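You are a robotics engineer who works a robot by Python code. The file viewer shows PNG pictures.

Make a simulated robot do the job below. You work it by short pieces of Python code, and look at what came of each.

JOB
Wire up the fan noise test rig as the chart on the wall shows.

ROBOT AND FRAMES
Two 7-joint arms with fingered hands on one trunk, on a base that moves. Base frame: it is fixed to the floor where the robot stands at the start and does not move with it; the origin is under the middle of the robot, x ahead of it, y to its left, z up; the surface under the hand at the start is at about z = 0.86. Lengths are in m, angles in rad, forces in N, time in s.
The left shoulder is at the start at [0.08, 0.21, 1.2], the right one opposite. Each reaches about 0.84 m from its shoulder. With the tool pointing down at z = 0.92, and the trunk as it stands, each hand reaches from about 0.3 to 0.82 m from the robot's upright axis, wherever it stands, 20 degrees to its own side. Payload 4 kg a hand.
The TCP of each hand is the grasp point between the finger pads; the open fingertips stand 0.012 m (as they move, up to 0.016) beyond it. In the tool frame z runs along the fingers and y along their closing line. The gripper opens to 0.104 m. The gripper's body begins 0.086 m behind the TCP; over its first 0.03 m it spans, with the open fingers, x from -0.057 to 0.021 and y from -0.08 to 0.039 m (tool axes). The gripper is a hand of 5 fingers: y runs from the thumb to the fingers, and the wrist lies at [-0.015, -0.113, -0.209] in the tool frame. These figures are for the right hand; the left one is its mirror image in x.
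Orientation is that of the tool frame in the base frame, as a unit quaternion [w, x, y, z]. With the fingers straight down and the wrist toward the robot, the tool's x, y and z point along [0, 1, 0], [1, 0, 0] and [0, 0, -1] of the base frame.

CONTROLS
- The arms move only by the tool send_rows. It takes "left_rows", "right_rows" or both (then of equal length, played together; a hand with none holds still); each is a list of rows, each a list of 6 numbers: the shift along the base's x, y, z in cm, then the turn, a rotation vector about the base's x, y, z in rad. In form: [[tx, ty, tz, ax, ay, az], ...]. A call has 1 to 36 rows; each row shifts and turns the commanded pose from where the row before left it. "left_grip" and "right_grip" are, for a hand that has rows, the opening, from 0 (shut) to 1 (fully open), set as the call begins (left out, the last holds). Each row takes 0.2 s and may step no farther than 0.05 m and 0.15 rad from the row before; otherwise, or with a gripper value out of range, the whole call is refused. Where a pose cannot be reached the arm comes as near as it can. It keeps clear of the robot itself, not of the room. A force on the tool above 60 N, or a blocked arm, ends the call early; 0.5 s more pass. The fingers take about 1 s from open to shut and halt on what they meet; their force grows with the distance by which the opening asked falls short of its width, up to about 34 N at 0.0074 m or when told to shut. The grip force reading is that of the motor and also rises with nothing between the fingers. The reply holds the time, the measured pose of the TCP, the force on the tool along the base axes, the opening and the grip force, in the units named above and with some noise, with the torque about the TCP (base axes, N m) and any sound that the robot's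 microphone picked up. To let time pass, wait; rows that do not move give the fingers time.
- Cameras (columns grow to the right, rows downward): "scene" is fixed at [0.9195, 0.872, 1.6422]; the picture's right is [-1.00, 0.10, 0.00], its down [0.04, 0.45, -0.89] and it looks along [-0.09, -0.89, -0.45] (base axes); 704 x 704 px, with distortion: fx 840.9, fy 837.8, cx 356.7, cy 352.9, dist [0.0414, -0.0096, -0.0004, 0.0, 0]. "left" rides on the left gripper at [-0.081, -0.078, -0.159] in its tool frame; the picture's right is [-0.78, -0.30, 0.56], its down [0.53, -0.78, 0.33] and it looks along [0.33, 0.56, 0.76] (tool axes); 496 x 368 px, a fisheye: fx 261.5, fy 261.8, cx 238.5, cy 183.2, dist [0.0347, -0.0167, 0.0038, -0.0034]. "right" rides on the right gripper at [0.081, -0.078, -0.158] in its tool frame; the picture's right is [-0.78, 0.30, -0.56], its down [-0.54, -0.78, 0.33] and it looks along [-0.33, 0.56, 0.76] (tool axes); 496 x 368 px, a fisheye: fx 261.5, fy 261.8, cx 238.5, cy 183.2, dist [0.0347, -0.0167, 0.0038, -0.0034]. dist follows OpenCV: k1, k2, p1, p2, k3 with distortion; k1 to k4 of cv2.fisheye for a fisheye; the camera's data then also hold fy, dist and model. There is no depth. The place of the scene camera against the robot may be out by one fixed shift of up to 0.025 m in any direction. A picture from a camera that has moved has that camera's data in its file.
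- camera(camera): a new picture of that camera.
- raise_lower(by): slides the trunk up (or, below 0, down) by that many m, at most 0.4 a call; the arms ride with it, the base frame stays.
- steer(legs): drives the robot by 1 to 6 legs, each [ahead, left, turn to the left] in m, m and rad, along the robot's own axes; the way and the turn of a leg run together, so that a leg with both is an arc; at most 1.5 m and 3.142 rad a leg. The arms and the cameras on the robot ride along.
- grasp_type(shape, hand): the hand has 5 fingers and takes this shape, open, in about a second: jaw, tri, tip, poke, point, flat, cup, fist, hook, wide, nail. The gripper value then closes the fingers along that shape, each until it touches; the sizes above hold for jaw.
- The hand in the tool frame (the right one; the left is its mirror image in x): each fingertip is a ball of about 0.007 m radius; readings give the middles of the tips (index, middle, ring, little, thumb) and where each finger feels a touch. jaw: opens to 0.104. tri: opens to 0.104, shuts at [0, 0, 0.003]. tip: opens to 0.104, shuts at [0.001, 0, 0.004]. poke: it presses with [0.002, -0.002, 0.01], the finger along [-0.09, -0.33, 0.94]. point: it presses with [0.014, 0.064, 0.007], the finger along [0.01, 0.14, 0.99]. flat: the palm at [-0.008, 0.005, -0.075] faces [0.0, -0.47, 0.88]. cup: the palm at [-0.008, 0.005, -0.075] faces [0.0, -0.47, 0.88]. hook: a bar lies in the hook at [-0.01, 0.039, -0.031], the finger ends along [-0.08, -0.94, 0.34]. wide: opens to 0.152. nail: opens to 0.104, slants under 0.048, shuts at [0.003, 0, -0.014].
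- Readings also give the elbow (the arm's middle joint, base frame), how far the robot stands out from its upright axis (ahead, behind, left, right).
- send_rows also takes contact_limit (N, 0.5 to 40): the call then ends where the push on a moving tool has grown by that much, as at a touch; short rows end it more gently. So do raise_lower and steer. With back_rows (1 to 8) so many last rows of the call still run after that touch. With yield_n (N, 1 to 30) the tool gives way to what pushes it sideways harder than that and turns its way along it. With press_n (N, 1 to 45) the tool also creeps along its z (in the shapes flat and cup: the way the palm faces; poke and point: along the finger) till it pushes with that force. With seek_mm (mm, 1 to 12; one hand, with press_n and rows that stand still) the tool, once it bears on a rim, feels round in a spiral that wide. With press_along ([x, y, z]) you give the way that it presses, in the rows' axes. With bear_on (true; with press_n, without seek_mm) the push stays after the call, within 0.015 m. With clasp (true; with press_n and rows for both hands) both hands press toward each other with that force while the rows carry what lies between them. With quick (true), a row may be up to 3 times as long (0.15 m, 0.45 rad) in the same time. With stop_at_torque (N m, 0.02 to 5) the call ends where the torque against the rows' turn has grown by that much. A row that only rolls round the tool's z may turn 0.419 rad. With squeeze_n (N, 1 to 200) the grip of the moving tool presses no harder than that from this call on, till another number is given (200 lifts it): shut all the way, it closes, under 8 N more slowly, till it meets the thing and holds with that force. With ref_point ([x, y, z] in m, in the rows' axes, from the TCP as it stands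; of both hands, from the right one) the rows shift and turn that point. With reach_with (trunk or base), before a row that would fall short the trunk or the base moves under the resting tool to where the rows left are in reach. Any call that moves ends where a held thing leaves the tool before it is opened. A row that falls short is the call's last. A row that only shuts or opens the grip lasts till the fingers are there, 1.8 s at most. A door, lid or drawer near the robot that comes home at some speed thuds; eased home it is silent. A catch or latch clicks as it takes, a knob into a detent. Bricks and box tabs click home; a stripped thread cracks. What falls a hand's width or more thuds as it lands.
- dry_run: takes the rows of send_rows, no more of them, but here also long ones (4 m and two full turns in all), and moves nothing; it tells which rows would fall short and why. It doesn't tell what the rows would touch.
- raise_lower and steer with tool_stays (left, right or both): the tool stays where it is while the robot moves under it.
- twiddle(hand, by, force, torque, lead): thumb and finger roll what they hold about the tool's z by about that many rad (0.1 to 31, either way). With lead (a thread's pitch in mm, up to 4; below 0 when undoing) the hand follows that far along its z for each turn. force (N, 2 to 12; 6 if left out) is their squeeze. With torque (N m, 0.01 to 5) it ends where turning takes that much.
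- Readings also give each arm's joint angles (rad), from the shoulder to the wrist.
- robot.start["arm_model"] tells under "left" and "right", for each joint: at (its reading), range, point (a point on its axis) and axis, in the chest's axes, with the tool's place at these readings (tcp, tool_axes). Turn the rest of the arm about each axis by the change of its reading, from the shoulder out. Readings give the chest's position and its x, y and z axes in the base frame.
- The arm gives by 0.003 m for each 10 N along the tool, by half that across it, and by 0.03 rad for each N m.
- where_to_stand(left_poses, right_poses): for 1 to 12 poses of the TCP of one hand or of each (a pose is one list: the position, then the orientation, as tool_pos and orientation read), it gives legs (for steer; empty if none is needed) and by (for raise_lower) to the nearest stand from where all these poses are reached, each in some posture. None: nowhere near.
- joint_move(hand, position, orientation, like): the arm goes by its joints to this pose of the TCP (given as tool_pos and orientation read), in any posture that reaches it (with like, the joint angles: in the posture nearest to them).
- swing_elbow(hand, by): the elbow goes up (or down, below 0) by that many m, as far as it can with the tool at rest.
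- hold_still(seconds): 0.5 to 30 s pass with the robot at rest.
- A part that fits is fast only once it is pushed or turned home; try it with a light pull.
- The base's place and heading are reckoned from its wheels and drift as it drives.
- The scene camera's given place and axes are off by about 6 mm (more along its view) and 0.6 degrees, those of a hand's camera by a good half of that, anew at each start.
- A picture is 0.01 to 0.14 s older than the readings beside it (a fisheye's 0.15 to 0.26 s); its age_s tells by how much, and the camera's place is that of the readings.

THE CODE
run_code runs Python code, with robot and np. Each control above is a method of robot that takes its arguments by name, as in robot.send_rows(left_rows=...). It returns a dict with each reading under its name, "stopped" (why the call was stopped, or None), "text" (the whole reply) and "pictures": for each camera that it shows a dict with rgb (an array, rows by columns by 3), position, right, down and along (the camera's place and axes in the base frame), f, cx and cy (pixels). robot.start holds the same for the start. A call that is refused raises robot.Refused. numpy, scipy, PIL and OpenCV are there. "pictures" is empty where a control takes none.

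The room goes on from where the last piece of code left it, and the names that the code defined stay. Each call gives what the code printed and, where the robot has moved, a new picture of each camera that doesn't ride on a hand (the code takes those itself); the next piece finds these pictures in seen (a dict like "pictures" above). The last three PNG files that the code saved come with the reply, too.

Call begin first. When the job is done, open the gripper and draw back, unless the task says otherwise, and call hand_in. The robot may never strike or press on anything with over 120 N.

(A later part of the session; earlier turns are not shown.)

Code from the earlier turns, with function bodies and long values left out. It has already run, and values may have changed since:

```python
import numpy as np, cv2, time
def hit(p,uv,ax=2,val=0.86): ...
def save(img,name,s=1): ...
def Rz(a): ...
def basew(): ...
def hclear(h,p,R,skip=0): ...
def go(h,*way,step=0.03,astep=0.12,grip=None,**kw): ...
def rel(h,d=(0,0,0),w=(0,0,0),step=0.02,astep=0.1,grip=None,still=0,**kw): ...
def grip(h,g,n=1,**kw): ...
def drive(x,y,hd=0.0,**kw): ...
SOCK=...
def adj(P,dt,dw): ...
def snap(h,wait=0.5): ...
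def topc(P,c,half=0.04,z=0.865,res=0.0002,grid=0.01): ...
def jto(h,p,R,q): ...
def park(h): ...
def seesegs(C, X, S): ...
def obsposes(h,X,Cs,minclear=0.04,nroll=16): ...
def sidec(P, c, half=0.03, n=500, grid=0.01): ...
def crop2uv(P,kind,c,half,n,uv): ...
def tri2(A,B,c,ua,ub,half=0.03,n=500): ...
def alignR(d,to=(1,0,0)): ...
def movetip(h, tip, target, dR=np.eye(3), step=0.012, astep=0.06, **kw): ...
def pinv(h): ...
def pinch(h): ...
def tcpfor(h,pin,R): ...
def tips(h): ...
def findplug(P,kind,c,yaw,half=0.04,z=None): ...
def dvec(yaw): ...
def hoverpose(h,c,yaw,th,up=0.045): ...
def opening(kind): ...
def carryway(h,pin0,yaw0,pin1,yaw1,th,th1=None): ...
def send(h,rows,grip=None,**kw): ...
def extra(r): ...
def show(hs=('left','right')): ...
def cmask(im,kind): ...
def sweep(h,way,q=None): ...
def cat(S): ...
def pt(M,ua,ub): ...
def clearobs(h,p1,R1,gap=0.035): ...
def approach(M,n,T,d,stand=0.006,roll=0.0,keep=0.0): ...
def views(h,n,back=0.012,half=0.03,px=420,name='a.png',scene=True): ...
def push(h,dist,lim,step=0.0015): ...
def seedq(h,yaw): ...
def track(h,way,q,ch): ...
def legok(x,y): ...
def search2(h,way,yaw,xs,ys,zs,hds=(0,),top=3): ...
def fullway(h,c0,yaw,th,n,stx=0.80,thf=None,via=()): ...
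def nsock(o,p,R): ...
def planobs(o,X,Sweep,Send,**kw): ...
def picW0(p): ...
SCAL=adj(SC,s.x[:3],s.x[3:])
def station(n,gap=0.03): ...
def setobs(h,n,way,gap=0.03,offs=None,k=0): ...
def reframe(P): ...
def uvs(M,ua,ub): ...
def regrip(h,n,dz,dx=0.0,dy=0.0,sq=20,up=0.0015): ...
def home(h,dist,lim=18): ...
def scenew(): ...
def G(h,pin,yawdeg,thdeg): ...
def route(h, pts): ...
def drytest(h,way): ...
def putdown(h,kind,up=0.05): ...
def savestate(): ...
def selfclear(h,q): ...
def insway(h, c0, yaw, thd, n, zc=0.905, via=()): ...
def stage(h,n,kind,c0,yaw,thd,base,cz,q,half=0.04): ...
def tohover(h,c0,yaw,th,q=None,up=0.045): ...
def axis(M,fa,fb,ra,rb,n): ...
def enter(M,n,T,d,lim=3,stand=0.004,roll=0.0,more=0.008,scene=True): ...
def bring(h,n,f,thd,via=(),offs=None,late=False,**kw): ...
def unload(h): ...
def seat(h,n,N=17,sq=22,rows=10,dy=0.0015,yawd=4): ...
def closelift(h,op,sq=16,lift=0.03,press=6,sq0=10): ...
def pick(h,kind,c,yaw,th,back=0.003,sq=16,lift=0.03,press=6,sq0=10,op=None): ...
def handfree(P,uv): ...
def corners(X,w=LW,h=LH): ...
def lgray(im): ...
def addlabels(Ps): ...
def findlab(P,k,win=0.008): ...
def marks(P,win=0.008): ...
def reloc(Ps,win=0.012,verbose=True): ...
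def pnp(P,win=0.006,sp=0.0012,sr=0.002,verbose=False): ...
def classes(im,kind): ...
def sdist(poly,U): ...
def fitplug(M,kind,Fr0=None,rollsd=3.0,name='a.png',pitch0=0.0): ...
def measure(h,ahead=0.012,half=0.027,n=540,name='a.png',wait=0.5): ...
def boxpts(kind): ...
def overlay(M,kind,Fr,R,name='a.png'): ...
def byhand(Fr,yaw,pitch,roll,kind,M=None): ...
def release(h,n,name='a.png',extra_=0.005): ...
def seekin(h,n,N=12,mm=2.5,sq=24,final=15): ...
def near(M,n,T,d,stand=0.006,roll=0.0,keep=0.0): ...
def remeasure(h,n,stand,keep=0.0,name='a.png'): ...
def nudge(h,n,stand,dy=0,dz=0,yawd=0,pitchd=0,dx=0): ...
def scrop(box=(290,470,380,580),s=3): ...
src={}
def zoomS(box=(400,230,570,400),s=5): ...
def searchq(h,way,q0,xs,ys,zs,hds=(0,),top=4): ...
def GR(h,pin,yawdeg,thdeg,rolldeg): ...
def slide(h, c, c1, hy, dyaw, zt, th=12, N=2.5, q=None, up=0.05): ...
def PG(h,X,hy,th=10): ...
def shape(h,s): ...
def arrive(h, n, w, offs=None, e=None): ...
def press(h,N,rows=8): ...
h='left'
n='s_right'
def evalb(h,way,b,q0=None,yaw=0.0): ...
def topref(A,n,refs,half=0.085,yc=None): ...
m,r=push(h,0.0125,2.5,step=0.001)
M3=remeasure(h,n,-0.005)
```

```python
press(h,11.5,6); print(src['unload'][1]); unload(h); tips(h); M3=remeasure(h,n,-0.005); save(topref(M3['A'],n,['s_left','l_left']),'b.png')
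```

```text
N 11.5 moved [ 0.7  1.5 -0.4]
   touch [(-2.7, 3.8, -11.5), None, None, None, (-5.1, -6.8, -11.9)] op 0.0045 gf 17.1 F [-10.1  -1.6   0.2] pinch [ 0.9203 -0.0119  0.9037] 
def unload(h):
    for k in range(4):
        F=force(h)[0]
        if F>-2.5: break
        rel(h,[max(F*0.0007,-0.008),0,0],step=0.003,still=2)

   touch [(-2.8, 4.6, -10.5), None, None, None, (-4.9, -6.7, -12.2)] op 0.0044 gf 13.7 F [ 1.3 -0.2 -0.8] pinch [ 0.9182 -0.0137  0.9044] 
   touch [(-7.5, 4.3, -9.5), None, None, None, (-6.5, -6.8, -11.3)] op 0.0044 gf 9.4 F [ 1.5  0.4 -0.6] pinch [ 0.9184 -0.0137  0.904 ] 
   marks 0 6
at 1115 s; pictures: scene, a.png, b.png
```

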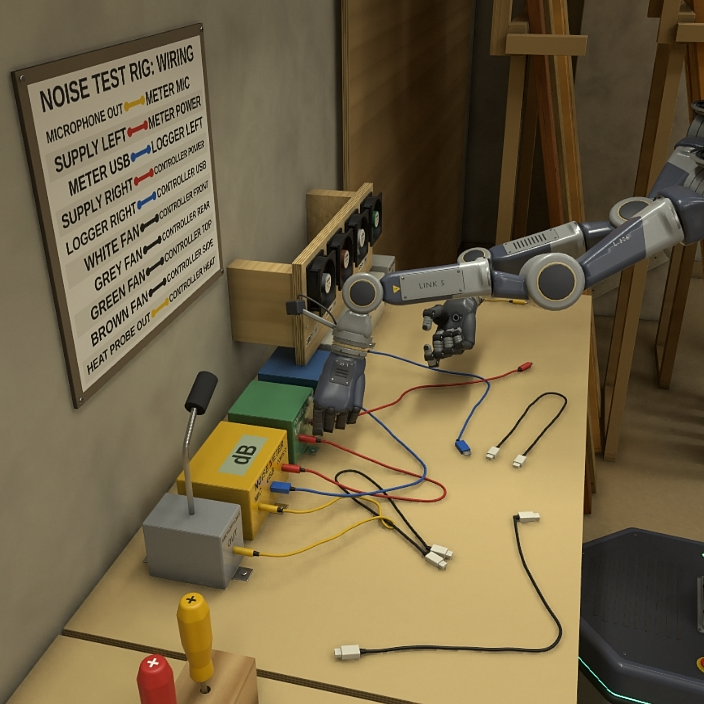

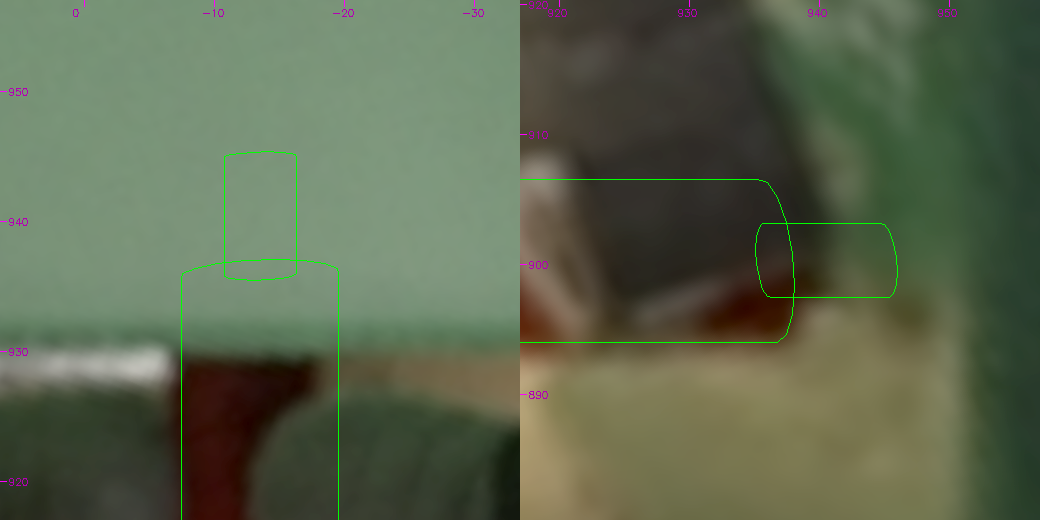

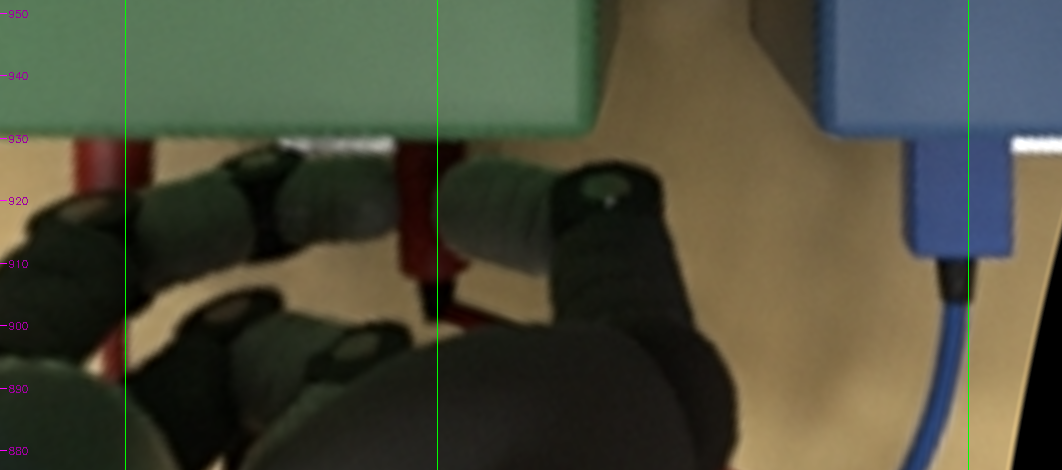

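```python
grip(h,(0.012+0.009)/0.104,n=1); p0=pinch(h)
tg=G(h,[0.9185,-0.0135+0.0003,0.9003],0,32)
print(hclear(h,*tg,skip=7))
go(h,GR(h,[0.9185,p0[1],0.903],0,24,-8),tg,step=0.004,astep=0.06); send(h,[[0.]*6]*2); tips(h)
M3=remeasure(h,n,-0.005)
```

```text
0.028232116778225777
   touch [None, (11.4, -1.7, -25.5), None, None, None] op 0.0212 gf 0.0 F [0.1 1.2 0.7] pinch [ 0.9183 -0.0148  0.8982] 
   touch [None, (10.5, -1.7, -24.7), None, None, None] op 0.0214 gf 0.0 F [-0.   0.5  0.8] pinch [ 0.9182 -0.0145  0.8981] 
   marks 0 7
at 1120 s; pictures: scene, a.png
```

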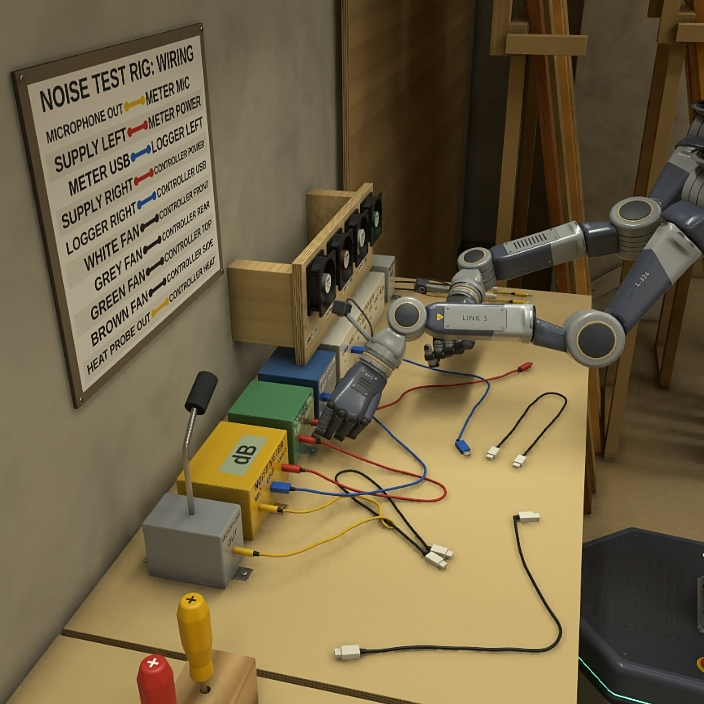

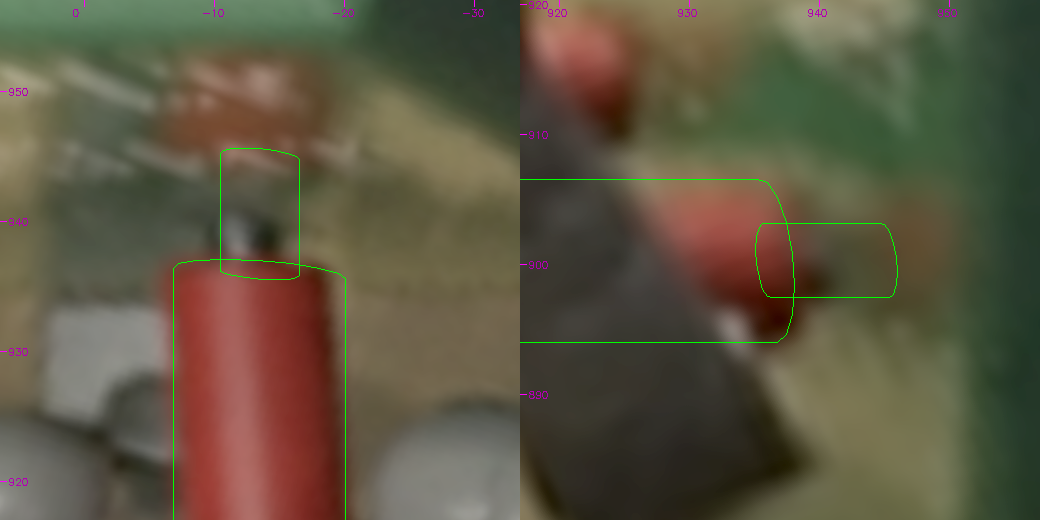

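```python
rel(h,[0.0,0.0012,0.0028],still=2); tips(h)
grip(h,0.0,n=2,squeeze_n=20); tips(h); send(h,[[0.]*6]*2); tips(h)
M3=remeasure(h,n,-0.005)
```

```text
touch None op 0.0213 gf 0.1 F [-0.1  0.  -0.1] pinch [ 0.9185 -0.0128  0.9019] 
   touch [(-4.6, 3.8, -10.2), None, None, None, (-3.2, -7.6, -12.0)] op 0.0052 gf 20.1 F [-0.3  0.4  0.1] pinch [ 0.9189 -0.0126  0.9023] 
   touch [(-3.7, 4.4, -10.8), None, None, None, (-3.8, -8.6, -11.2)] op 0.0052 gf 19.9 F [-1.3  0.7  0.5] pinch [ 0.9189 -0.0126  0.9023] 
   touch [(-4.3, 3.1, -9.9), None, None, None, (-3.9, -7.2, -11.6)] op 0.0052 gf 20.0 F [-1.3  0.2  0.6] pinch [ 0.9189 -0.0126  0.9023] 
   marks 0 7
at 1125 s; pictures: scene, a.png
```

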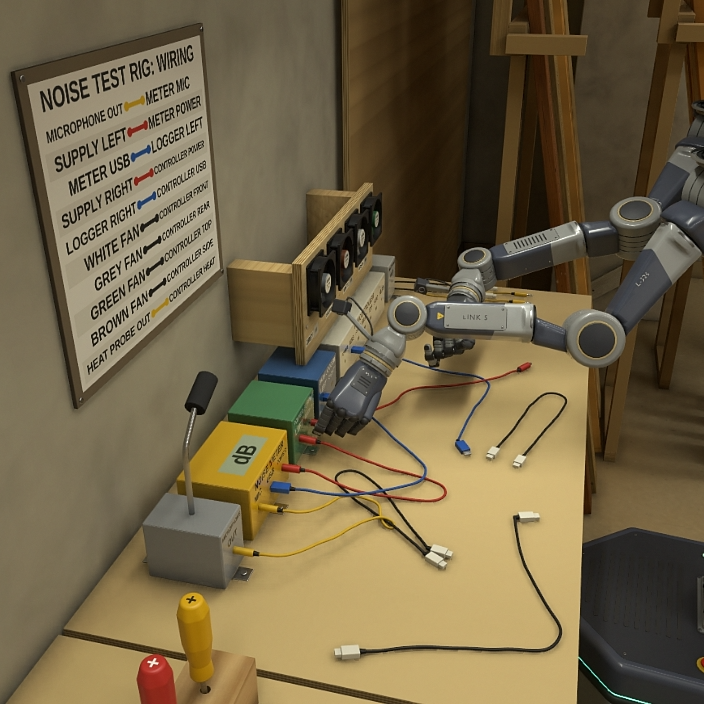

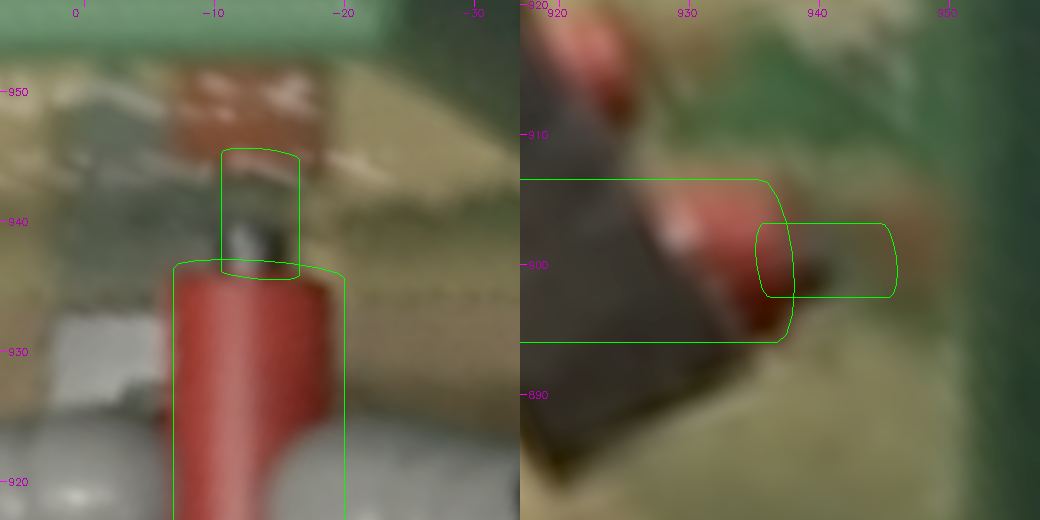

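```python
grip(h,0.02/0.104,n=1); rel(h,[0.0,-0.0005,-0.003],still=2); tips(h)
grip(h,0.0,n=2,squeeze_n=20); tips(h); send(h,[[0.]*6]*2); tips(h)
```

```text
touch [None, (12.3, 0.1, -23.7), None, None, None] op 0.021 gf 0.1 F [0.2 0.7 0.3] pinch [ 0.9185 -0.0126  0.8996] 
   touch [(-3.8, 5.0, -14.0), None, None, None, (-2.6, -6.8, -16.6)] op 0.0064 gf 19.8 F [-0.5  0.4  0.5] pinch [ 0.9187 -0.0127  0.8994] 
   touch [(-4.1, 4.7, -13.8), None, None, None, (-2.9, -7.3, -15.3)] op 0.0065 gf 20.2 F [-1.3  0.6  0.3] pinch [ 0.9186 -0.0127  0.8993]
at 1129 s; pictures: scene
```

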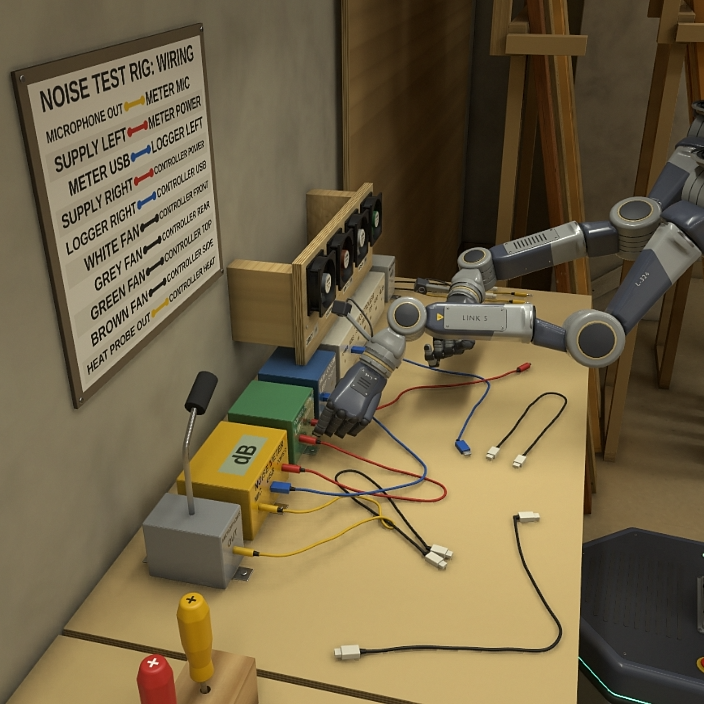

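```python
n='c_pow'; st=station(n)+[0,0,-0.004]; p0=pinch(h)
w4=[G(h,p0-[0.05,0,0],0,32),G(h,[0.85,-0.04,0.945],0,32),G(h,[0.84,-0.20,0.945],0,32),G(h,st-[0.03,0,0],0,32),G(h,st,0,32)]
e=G(h,SOCK[n]-[0.014,0,0],0,31)
print(drytest(h,w4+[e]))
setobs(h,n,w4+[e]); tips(h)
r=rel(h,[-0.012,0,0],step=0.0015,contact_limit=15); tips(h)
A=snap(h); save(topc(A,pinch(h)+[0.01,0,0],0.027,z=0.9003,res=0.0001),'a.png')
```

```text
DRY left hand would fall short: row 3, 4, 5, 6 (row 3: the arm would meet the other arm; short by 0.108 m and 0.0 rad; the last pose is in reach with the trunk moved by -0.05 m; with reach_with the robot looks for a place from which the rows are in reach)
False
  obs 11 5.13 [ 0.7741 -0.4328  1.0005] [0.2  0.91 0.36] [-0.76  0.92  1.4   1.08  0.32 -1.82  1.51] (-0.08, 0.38, 0.1) (140, 120) socks 4
   touch [(-4.1, 5.5, -13.9), None, None, None, (-2.4, -7.0, -16.2)] op 0.0064 gf 19.8 F [-1.1  0.7 -0.6] pinch [ 0.9186 -0.0126  0.8993] 
   touch [(-3.8, 4.9, -14.0), None, None, None, (-2.7, -7.4, -15.7)] op 0.0064 gf 20.0 F [-0.5  0.   0.1] pinch [ 0.9067 -0.0132  0.8984]
at 1133 s; pictures: scene, a.png
```

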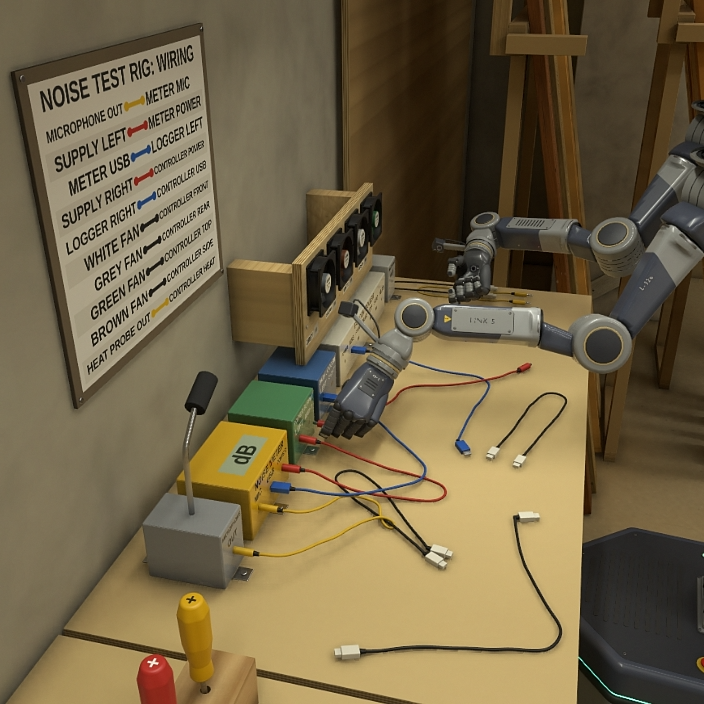

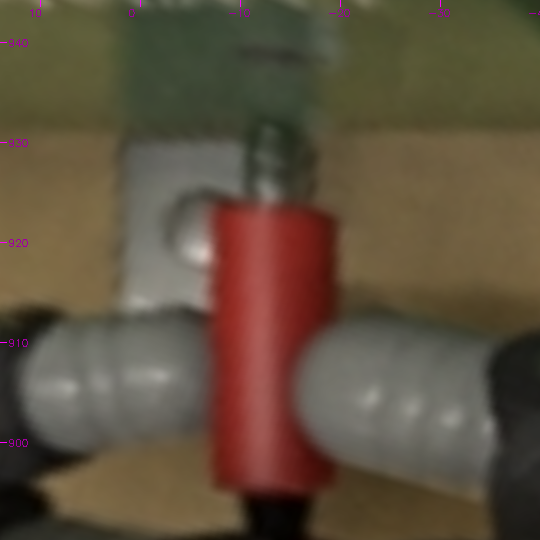

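```python
if drytest(h,w4+[e]):
    go(h,*w4[:-1],step=0.02); A=snap(h); tips(h); reloc([A]); go(h,w4[-1],step=0.012); M=measure(h,wait=0.8)
```

```text
touch [(-3.5, 4.3, -14.1), None, None, None, (-3.7, -7.4, -15.0)] op 0.0055 gf 20.1 F [-0.4  0.1 -0.1] pinch [ 0.8552 -0.2398  0.899 ] 
reloc n=13 [ 0.8 -1.1 -0.7  0.5] med px 0.13
   touch [(-4.4, 3.8, -14.8), None, None, None, (-3.2, -6.6, -14.7)] op 0.0055 gf 19.9 F [-0.2 -0.  -0.2] pinch [ 0.8843 -0.2376  0.9009] 
   marks seen 7 16 c [ 0.8963 -0.2376  0.8979]
at 1141 s; pictures: scene, a.png
```

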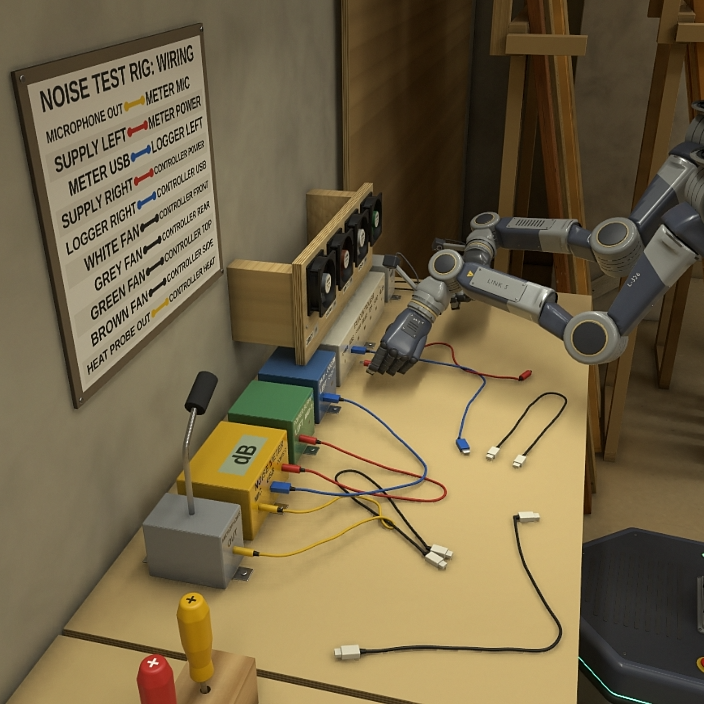

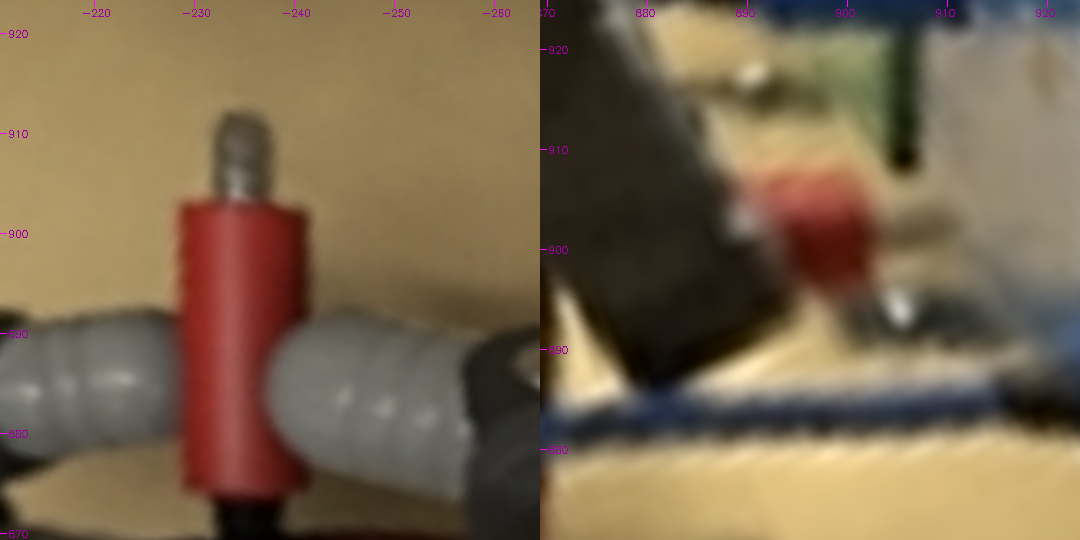

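```python
Fr=pt(M,(243,208),(866,232)); T,d,roll=byhand(Fr,0.7,3.0,0,'bar',M); M2=near(M,n,T,d,stand=0.005,keep=np.radians(1.5))
```

```text
pt [ 0.902  -0.2365  0.9015] [array([ 0.1, -0. ]), array([0.1, 0. ])]
   pitch 3.0 yaw 0.7 new tilt 30.6 clear 0.007
   observer aside 0.00 gap 0.056
   arrival error [-0.6 -0.5  0.1]
   touch [(-4.1, 3.4, -14.5), None, None, None, (-3.5, -6.7, -15.2)] op 0.0055 gf 19.9 F [-0.2  0.2  0.1] pinch [ 0.9076 -0.2386  0.9006] 
   marks 4 14
at 1143 s; pictures: scene, b.png, a.png
```

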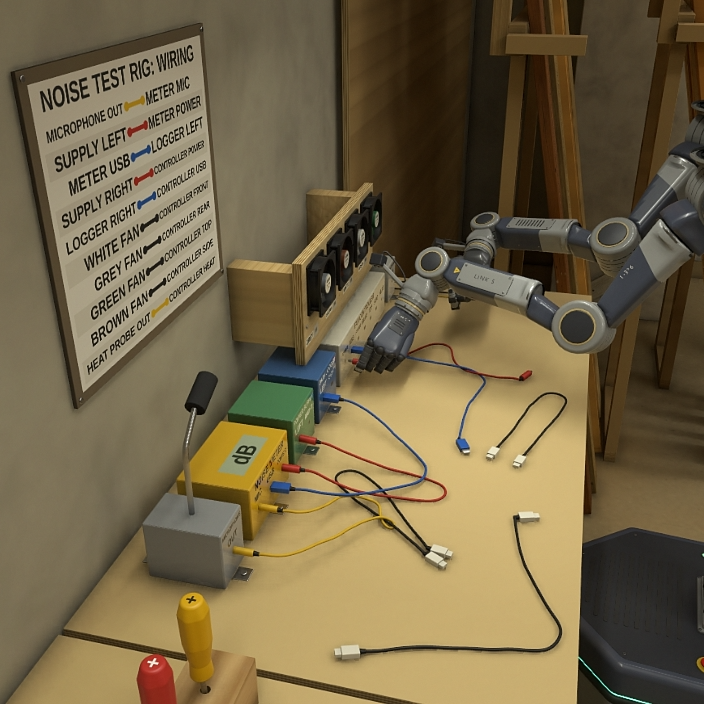

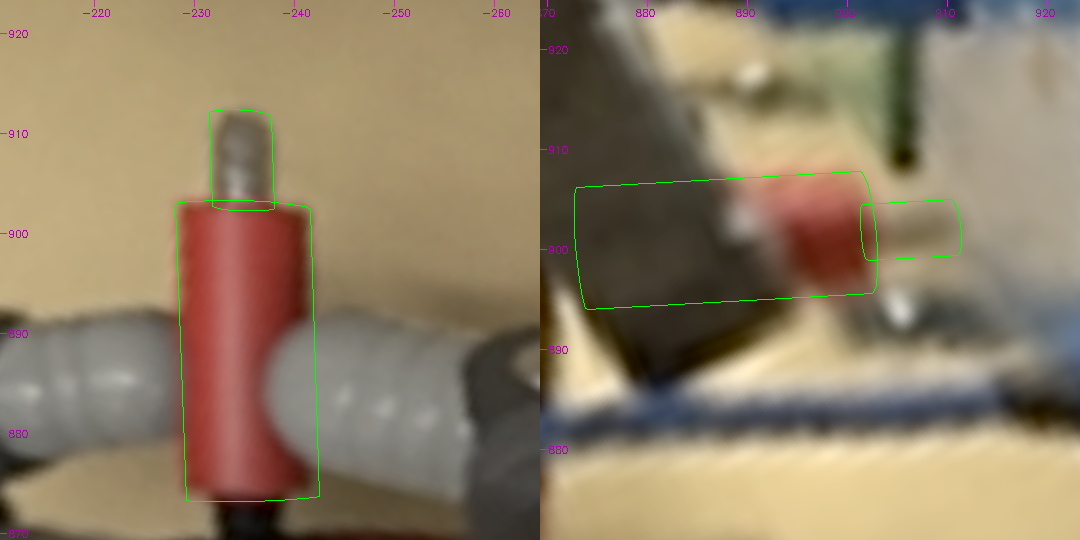

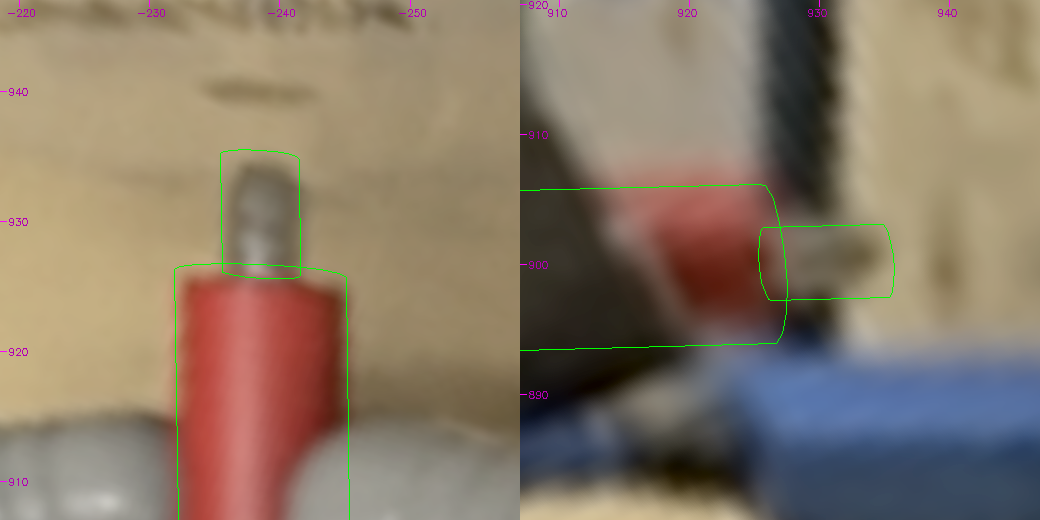

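```python
rel(h,[0.002,0.0003,-0.0009],still=2); tips(h); m,r=push(h,0.012,2.5,step=0.0008); M3=remeasure(h,n,0.004-m)
```

```text
touch [(-4.1, 3.7, -14.3), None, None, None, (-2.7, -7.0, -14.5)] op 0.0055 gf 19.9 F [ 0.1  0.1 -0.1] pinch [ 0.9102 -0.2396  0.8996] 
   [stopped in row 10 (left hand): contact]
   moved [ 6.   1.2 -0.6]
   touch [(-4.0, 3.8, -14.6), None, None, None, (-3.3, -7.1, -15.0)] op 0.0055 gf 20.0 F [0.5 0.2 0.3] pinch [ 0.9162 -0.2384  0.899 ] 
   touch [(-4.1, 3.8, -14.0), None, None, None, (-3.2, -7.5, -14.9)] op 0.0055 gf 20.5 F [0.3 0.1 0.2] pinch [ 0.9162 -0.2384  0.8989] 
   marks 4 15
at 1147 s; pictures: scene, a.png
```

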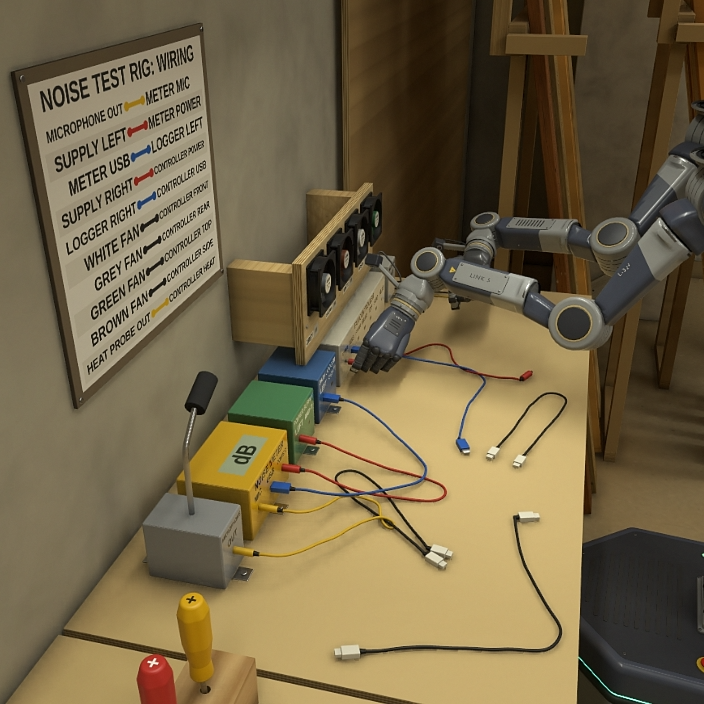

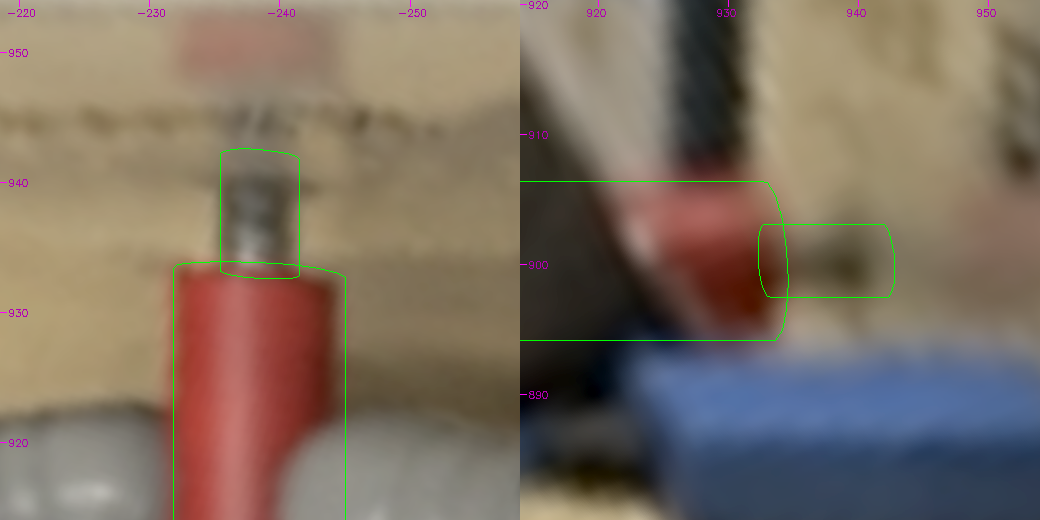

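```python
grip(h,0.0,squeeze_n=24)
def drivehome(h,Ns=(7,12,16),rows=7,dy=0.001):
    sg=1 if h=='right' else -1
    for i,N in enumerate(Ns):
        if press(h,N,rows): return True
        if i==0 and dy: rel(h,[0,sg*dy,0])
    return False
sn=drivehome(h); M3=remeasure(h,n,-0.009); print(sn)
```

```text
N 7 moved [ 1.5  0.3 -0.6]
   touch [(-4.3, 3.5, -14.2), None, None, None, (-2.4, -6.9, -16.2)] op 0.0063 gf 24.3 F [-4.4  1.4  0. ] pinch [ 0.9175 -0.2377  0.898 ] 
   N 12 moved [ 0.2 -1.2 -0. ]
   touch [(-3.9, 3.9, -14.3), None, None, None, (-2.7, -7.2, -16.5)] op 0.0065 gf 24.0 F [-9.7  2.1 -0. ] pinch [ 0.9199 -0.239   0.8975] 
   [heard: snap]
   N 16 moved [5.4 0.4 0.5]
   touch [(-4.1, 3.9, -15.3), None, None, None, (-3.0, -6.4, -16.1)] op 0.0072 gf 23.9 F [-11.7   1.3   0.5] pinch [ 0.9253 -0.2386  0.898 ] HEARD snap
   touch [(-3.9, 4.1, -15.2), None, None, None, (-2.9, -6.9, -15.8)] op 0.0072 gf 24.4 F [-14.8   0.7   1.8] pinch [ 0.9253 -0.2386  0.898 ] 
   marks 3 13
True
at 1153 s; pictures: scene, a.png
```

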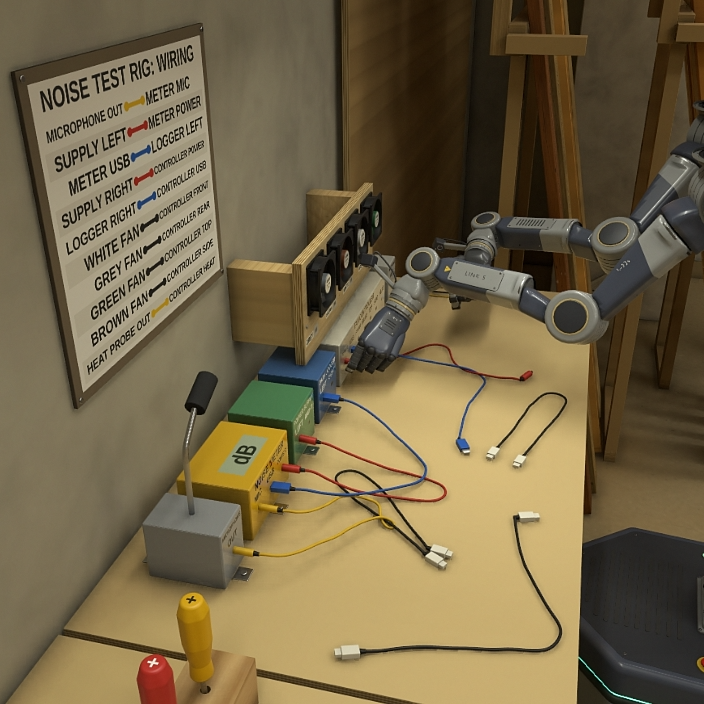

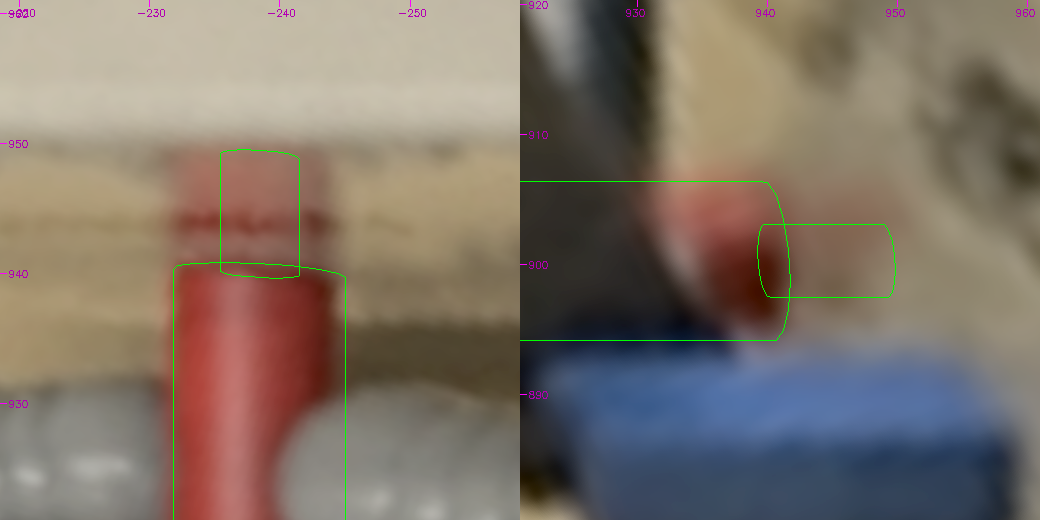

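```python
release(h,n,extra_=0.006)
rel('right',[-0.06,0,0.08],step=0.04); rel(h,[-0.06,0.04,0.08],step=0.04)
S=scenew(); save(zoomS((390,320,570,480),6),'b.png'); print(hit(SCAL,[[527,375],[521,379],[531,371],[463,446]],2,0.866)); show('left'); show('right')
```

```text
[[ 0.604  -0.3343  0.866 ]
 [ 0.6138 -0.3153  0.866 ]
 [ 0.5978 -0.3526  0.866 ]
 [ 0.6873 -0.0587  0.866 ]]
t 1161.8 base [ 0.237  -0.4778 -0.083 ] cz 1.2512
  left [ 0.7821 -0.1994  1.0226] z [ 0.51 -0.   -0.86] F [-0.4 -0.7 -0.1] op 0.0194 q [ 0.46  0.56 -0.59  1.8  -0.45 -1.89  1.71]
t 1161.8 base [ 0.237  -0.4778 -0.083 ] cz 1.2512
  right [ 0.7149 -0.4336  1.0795] z [0.2  0.91 0.36] F [-0.1 -0.6  0.2] op 0.0218 q [-0.97  0.85  1.32  1.53  0.52 -1.98  1.81]
at 1162 s; pictures: scene, a.png, b.png
```

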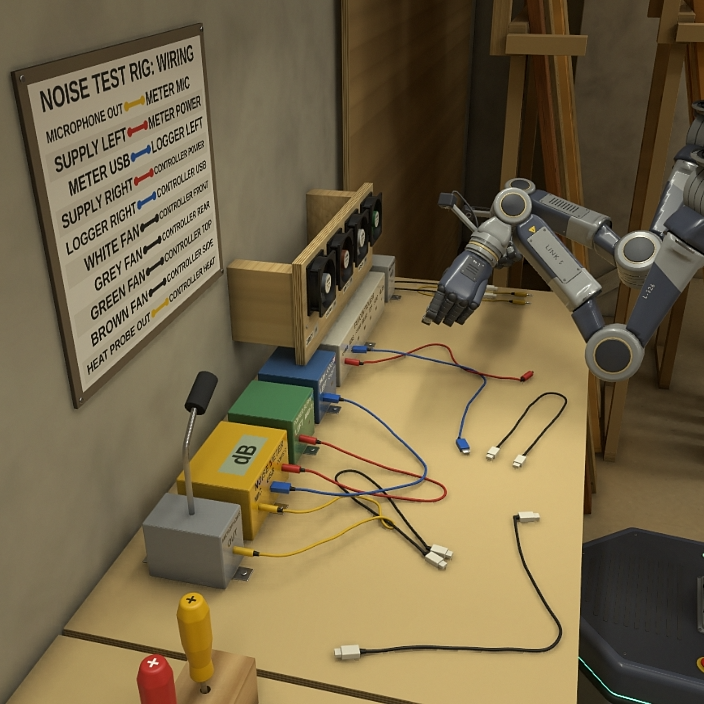

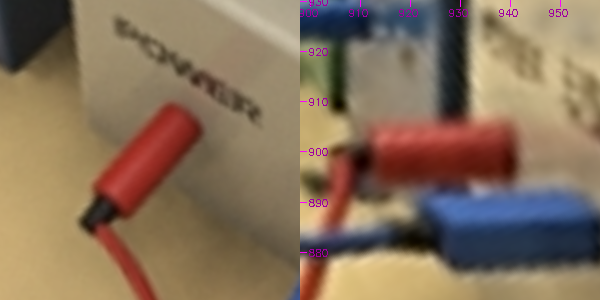

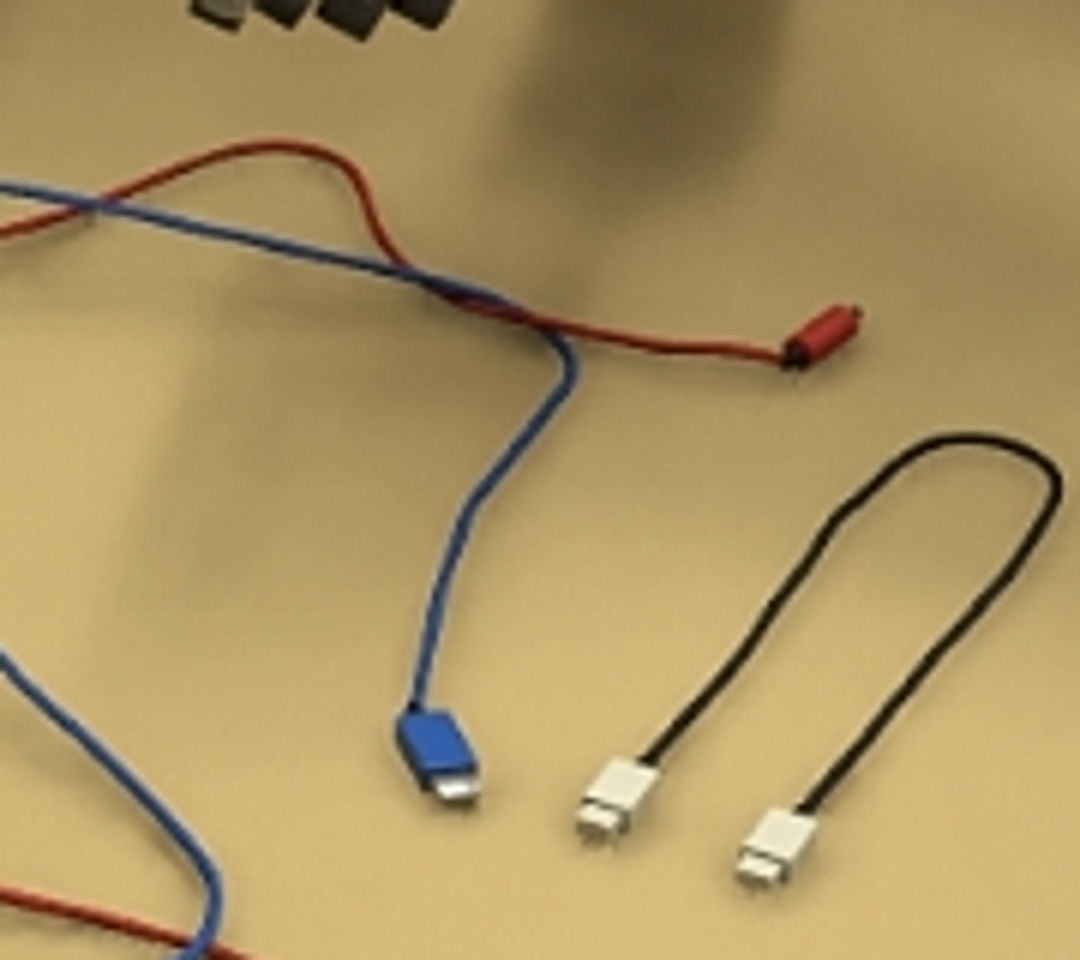

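```python
n='s_right'; c0=np.array([0.604,-0.334]); yw=np.radians(-115)
drive(0.03,-0.52,basew()[2])
b=basew(); pr,Rr=G('right',np.array([b[0],b[1],0])+Rz(b[2])@[0.45,-0.22,1.12],30,55)
if drytest('right',[(pr,Rr)]): go('right',(pr,Rr),step=0.04)
show('right')
tohover(h,c0,yw,np.radians(12),np.array([0.99,0.92,-1.37,1.25,1.26,-0.95,-0.28])); show(h)
A=snap(h); f,im=findplug(A,'bar',c0,yw,half=0.04); save(im,'a.png')
```

```text
t 1168.4 base [ 0.036  -0.5176 -0.085 ] cz 1.2507
  right [ 0.4757 -0.7707  1.1089] z [ 0.71  0.41 -0.57] F [ 1.3 -0.6  0.1] op 0.0218 q [-0.05  0.18  0.09  2.41 -0.1  -1.49  1.2 ]
t 1172.9 base [ 0.036  -0.5176 -0.085 ] cz 1.2498
  left [ 0.606  -0.3038  0.8905] z [-0.09 -0.19 -0.98] F [-0.6  0.4 -0.9] op 0.0194 q [ 1.05  0.9  -1.3   1.31  1.2  -1.03 -0.22]
   plug bar [ 0.6078 -0.3221] yaw -115.5 len 29.2 wid 12.8
at 1173 s; pictures: scene, a.png
```

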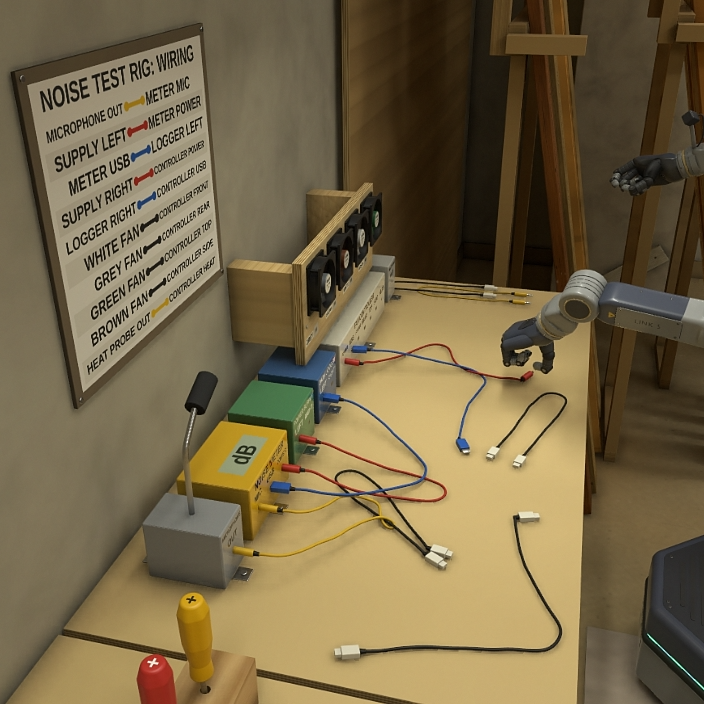

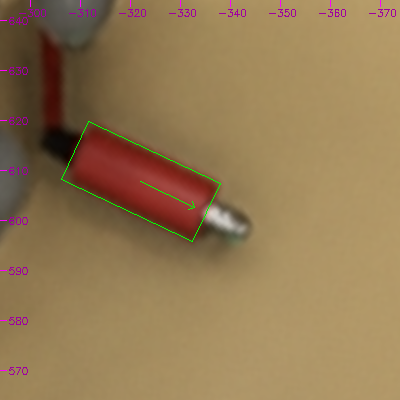

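```python
ok=pick(h,'bar',f[0],f[1],np.radians(12),sq=15); print(ok)
if ok:
    wv=route(h,[([0.61,-0.315,0.90],-115,12),([0.61,-0.20,0.94],-70,12),([0.64,-0.06,0.95],-20,12)])
    if drytest(h,wv):
        go(h,*wv,step=0.035,astep=0.14); tips(h)
        drive(0.24,-0.45,basew()[2],tool_stays='left'); tips(h); show(h)
        st=station(n); w3=[GR(h,[0.78,-0.03,0.945],0,12,-10),GR(h,st-[0.04,0,0],0,12,-10),GR(h,st,0,12,-10)]
        M=arrive(h,n,w3); show(h)
```

```text
[stopped in row 6 (left hand): contact]
   touch [(-0.5, 9.5, -8.8), None, None, None, (-0.6, -11.2, -10.3)] op 0.009 gf 5.7 F [-1.6  1.2  6.6] pinch [ 0.6108 -0.3185  0.8668] 
   touch [(-2.4, 3.8, -12.8), None, None, None, (-2.6, -7.4, -14.4)] op 0.0064 gf 6.4 F [-0.8 -0.2  0. ] pinch [ 0.6089 -0.3197  0.8954] 
True
   touch [(-3.0, 3.6, -13.5), None, None, None, (-3.2, -7.2, -13.9)] op 0.0064 gf 7.3 F [-0.1  0.1 -0.1] pinch [ 0.6414 -0.059   0.95  ] 
   touch [(-3.2, 4.5, -12.3), None, None, None, (-2.2, -6.9, -14.5)] op 0.0062 gf 7.1 F [ 0.1 -0.6  0. ] pinch [ 0.6393 -0.0573  0.9489] 
t 1188.6 base [ 0.2399 -0.447  -0.08  ] cz 1.252
  left [ 0.6401 -0.0554  0.9341] z [ 0.2  -0.07 -0.98] F [ 0.1 -0.6  0. ] op 0.0062 q [ 1.72  0.46 -1.47  2.04 -0.05 -1.64  1.2 ]
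   touch [(-2.9, 4.2, -11.3), None, None, None, (-1.9, -7.2, -14.2)] op 0.0052 gf 7.1 F [ 0.2 -0.2 -0.1] pinch [ 0.8451 -0.0163  0.9035] 
reloc n=6 [-1.3  0.9 -0.8 -3. ] med px 0.13
  obs 12 4.6 [ 0.7745 -0.1651  1.0035] [0.26 0.91 0.31] [-0.75  0.87  0.34  0.65  0.99 -0.97  1.91] (-0.09, 0.34, 0.11) (140, 120) socks 2
   touch [(-3.1, 4.0, -12.2), None, None, None, (-1.9, -7.0, -13.7)] op 0.0052 gf 7.0 F [-0.1 -0.1 -0.5] pinch [ 0.8834 -0.0126  0.9038] 
   marks seen 0 9 c [ 0.8954 -0.0126  0.9008]
t 1199.0 base [ 0.2384 -0.4463 -0.085 ] cz 1.2518
  left [ 0.8836 -0.0131  0.8888] z [ 0.21 -0.16 -0.96] F [-0.1 -0.1 -0.5] op 0.0052 q [ 0.65  1.06 -0.89  0.68  0.26 -1.36  1.66]
at 1199 s; pictures: scene, a.png
```

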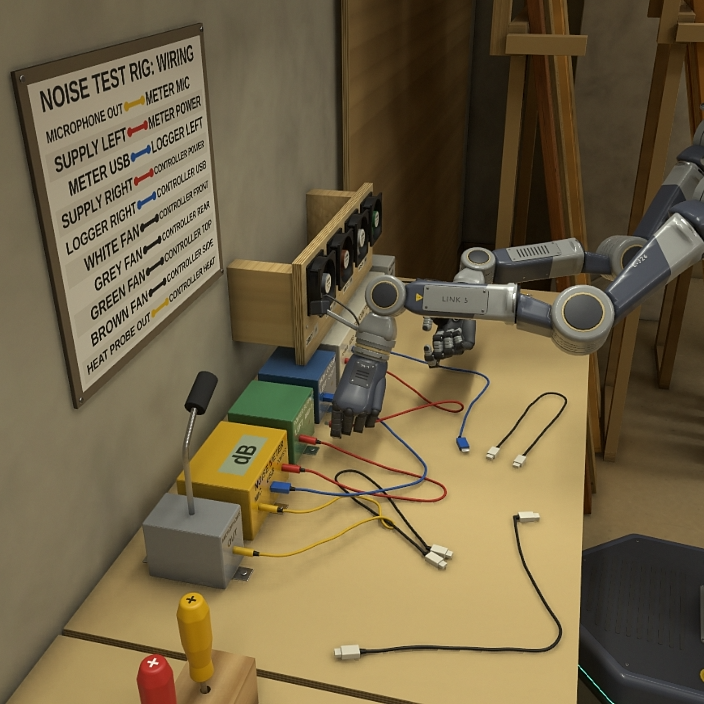

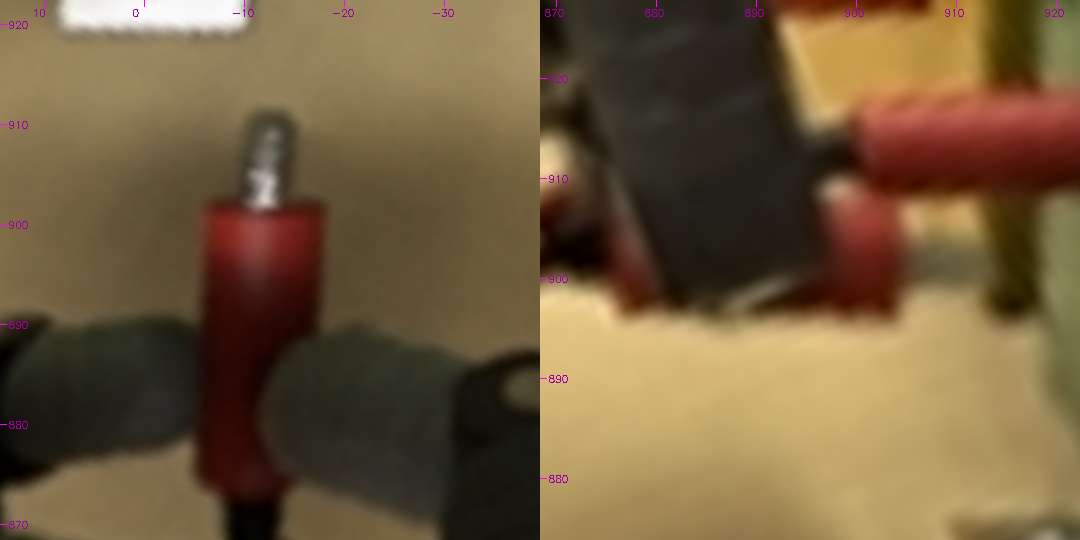

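```python
T,d=axis(M,(265,208),(895,259),(253,490),(612,254),n); M2=near(M,n,T,d,stand=0.005); save(topref(M2['A'],n,['s_left','l_left']),'b.png')
```

```text
pt [ 0.9029 -0.0128  0.9023] [array([ 1.5, -0.1]), array([0.6, 0.4])]
   pt [ 0.8749 -0.0117  0.9025] [array([ 1.3, -0.1]), array([0.5, 0.5])]
   pitch -0.4 yaw -2.4 new tilt 13.2 clear 0.023
   observer aside 0.00 gap 0.064
   arrival error [ 0.8 -1.2  0.3]
   touch [(-2.8, 3.8, -12.4), None, None, None, (-1.8, -7.0, -13.4)] op 0.0052 gf 6.6 F [-0.2  0.1 -0.1] pinch [ 0.9074 -0.015   0.9021] 
   marks 0 6
at 1201 s; pictures: scene, a.png, b.png
```

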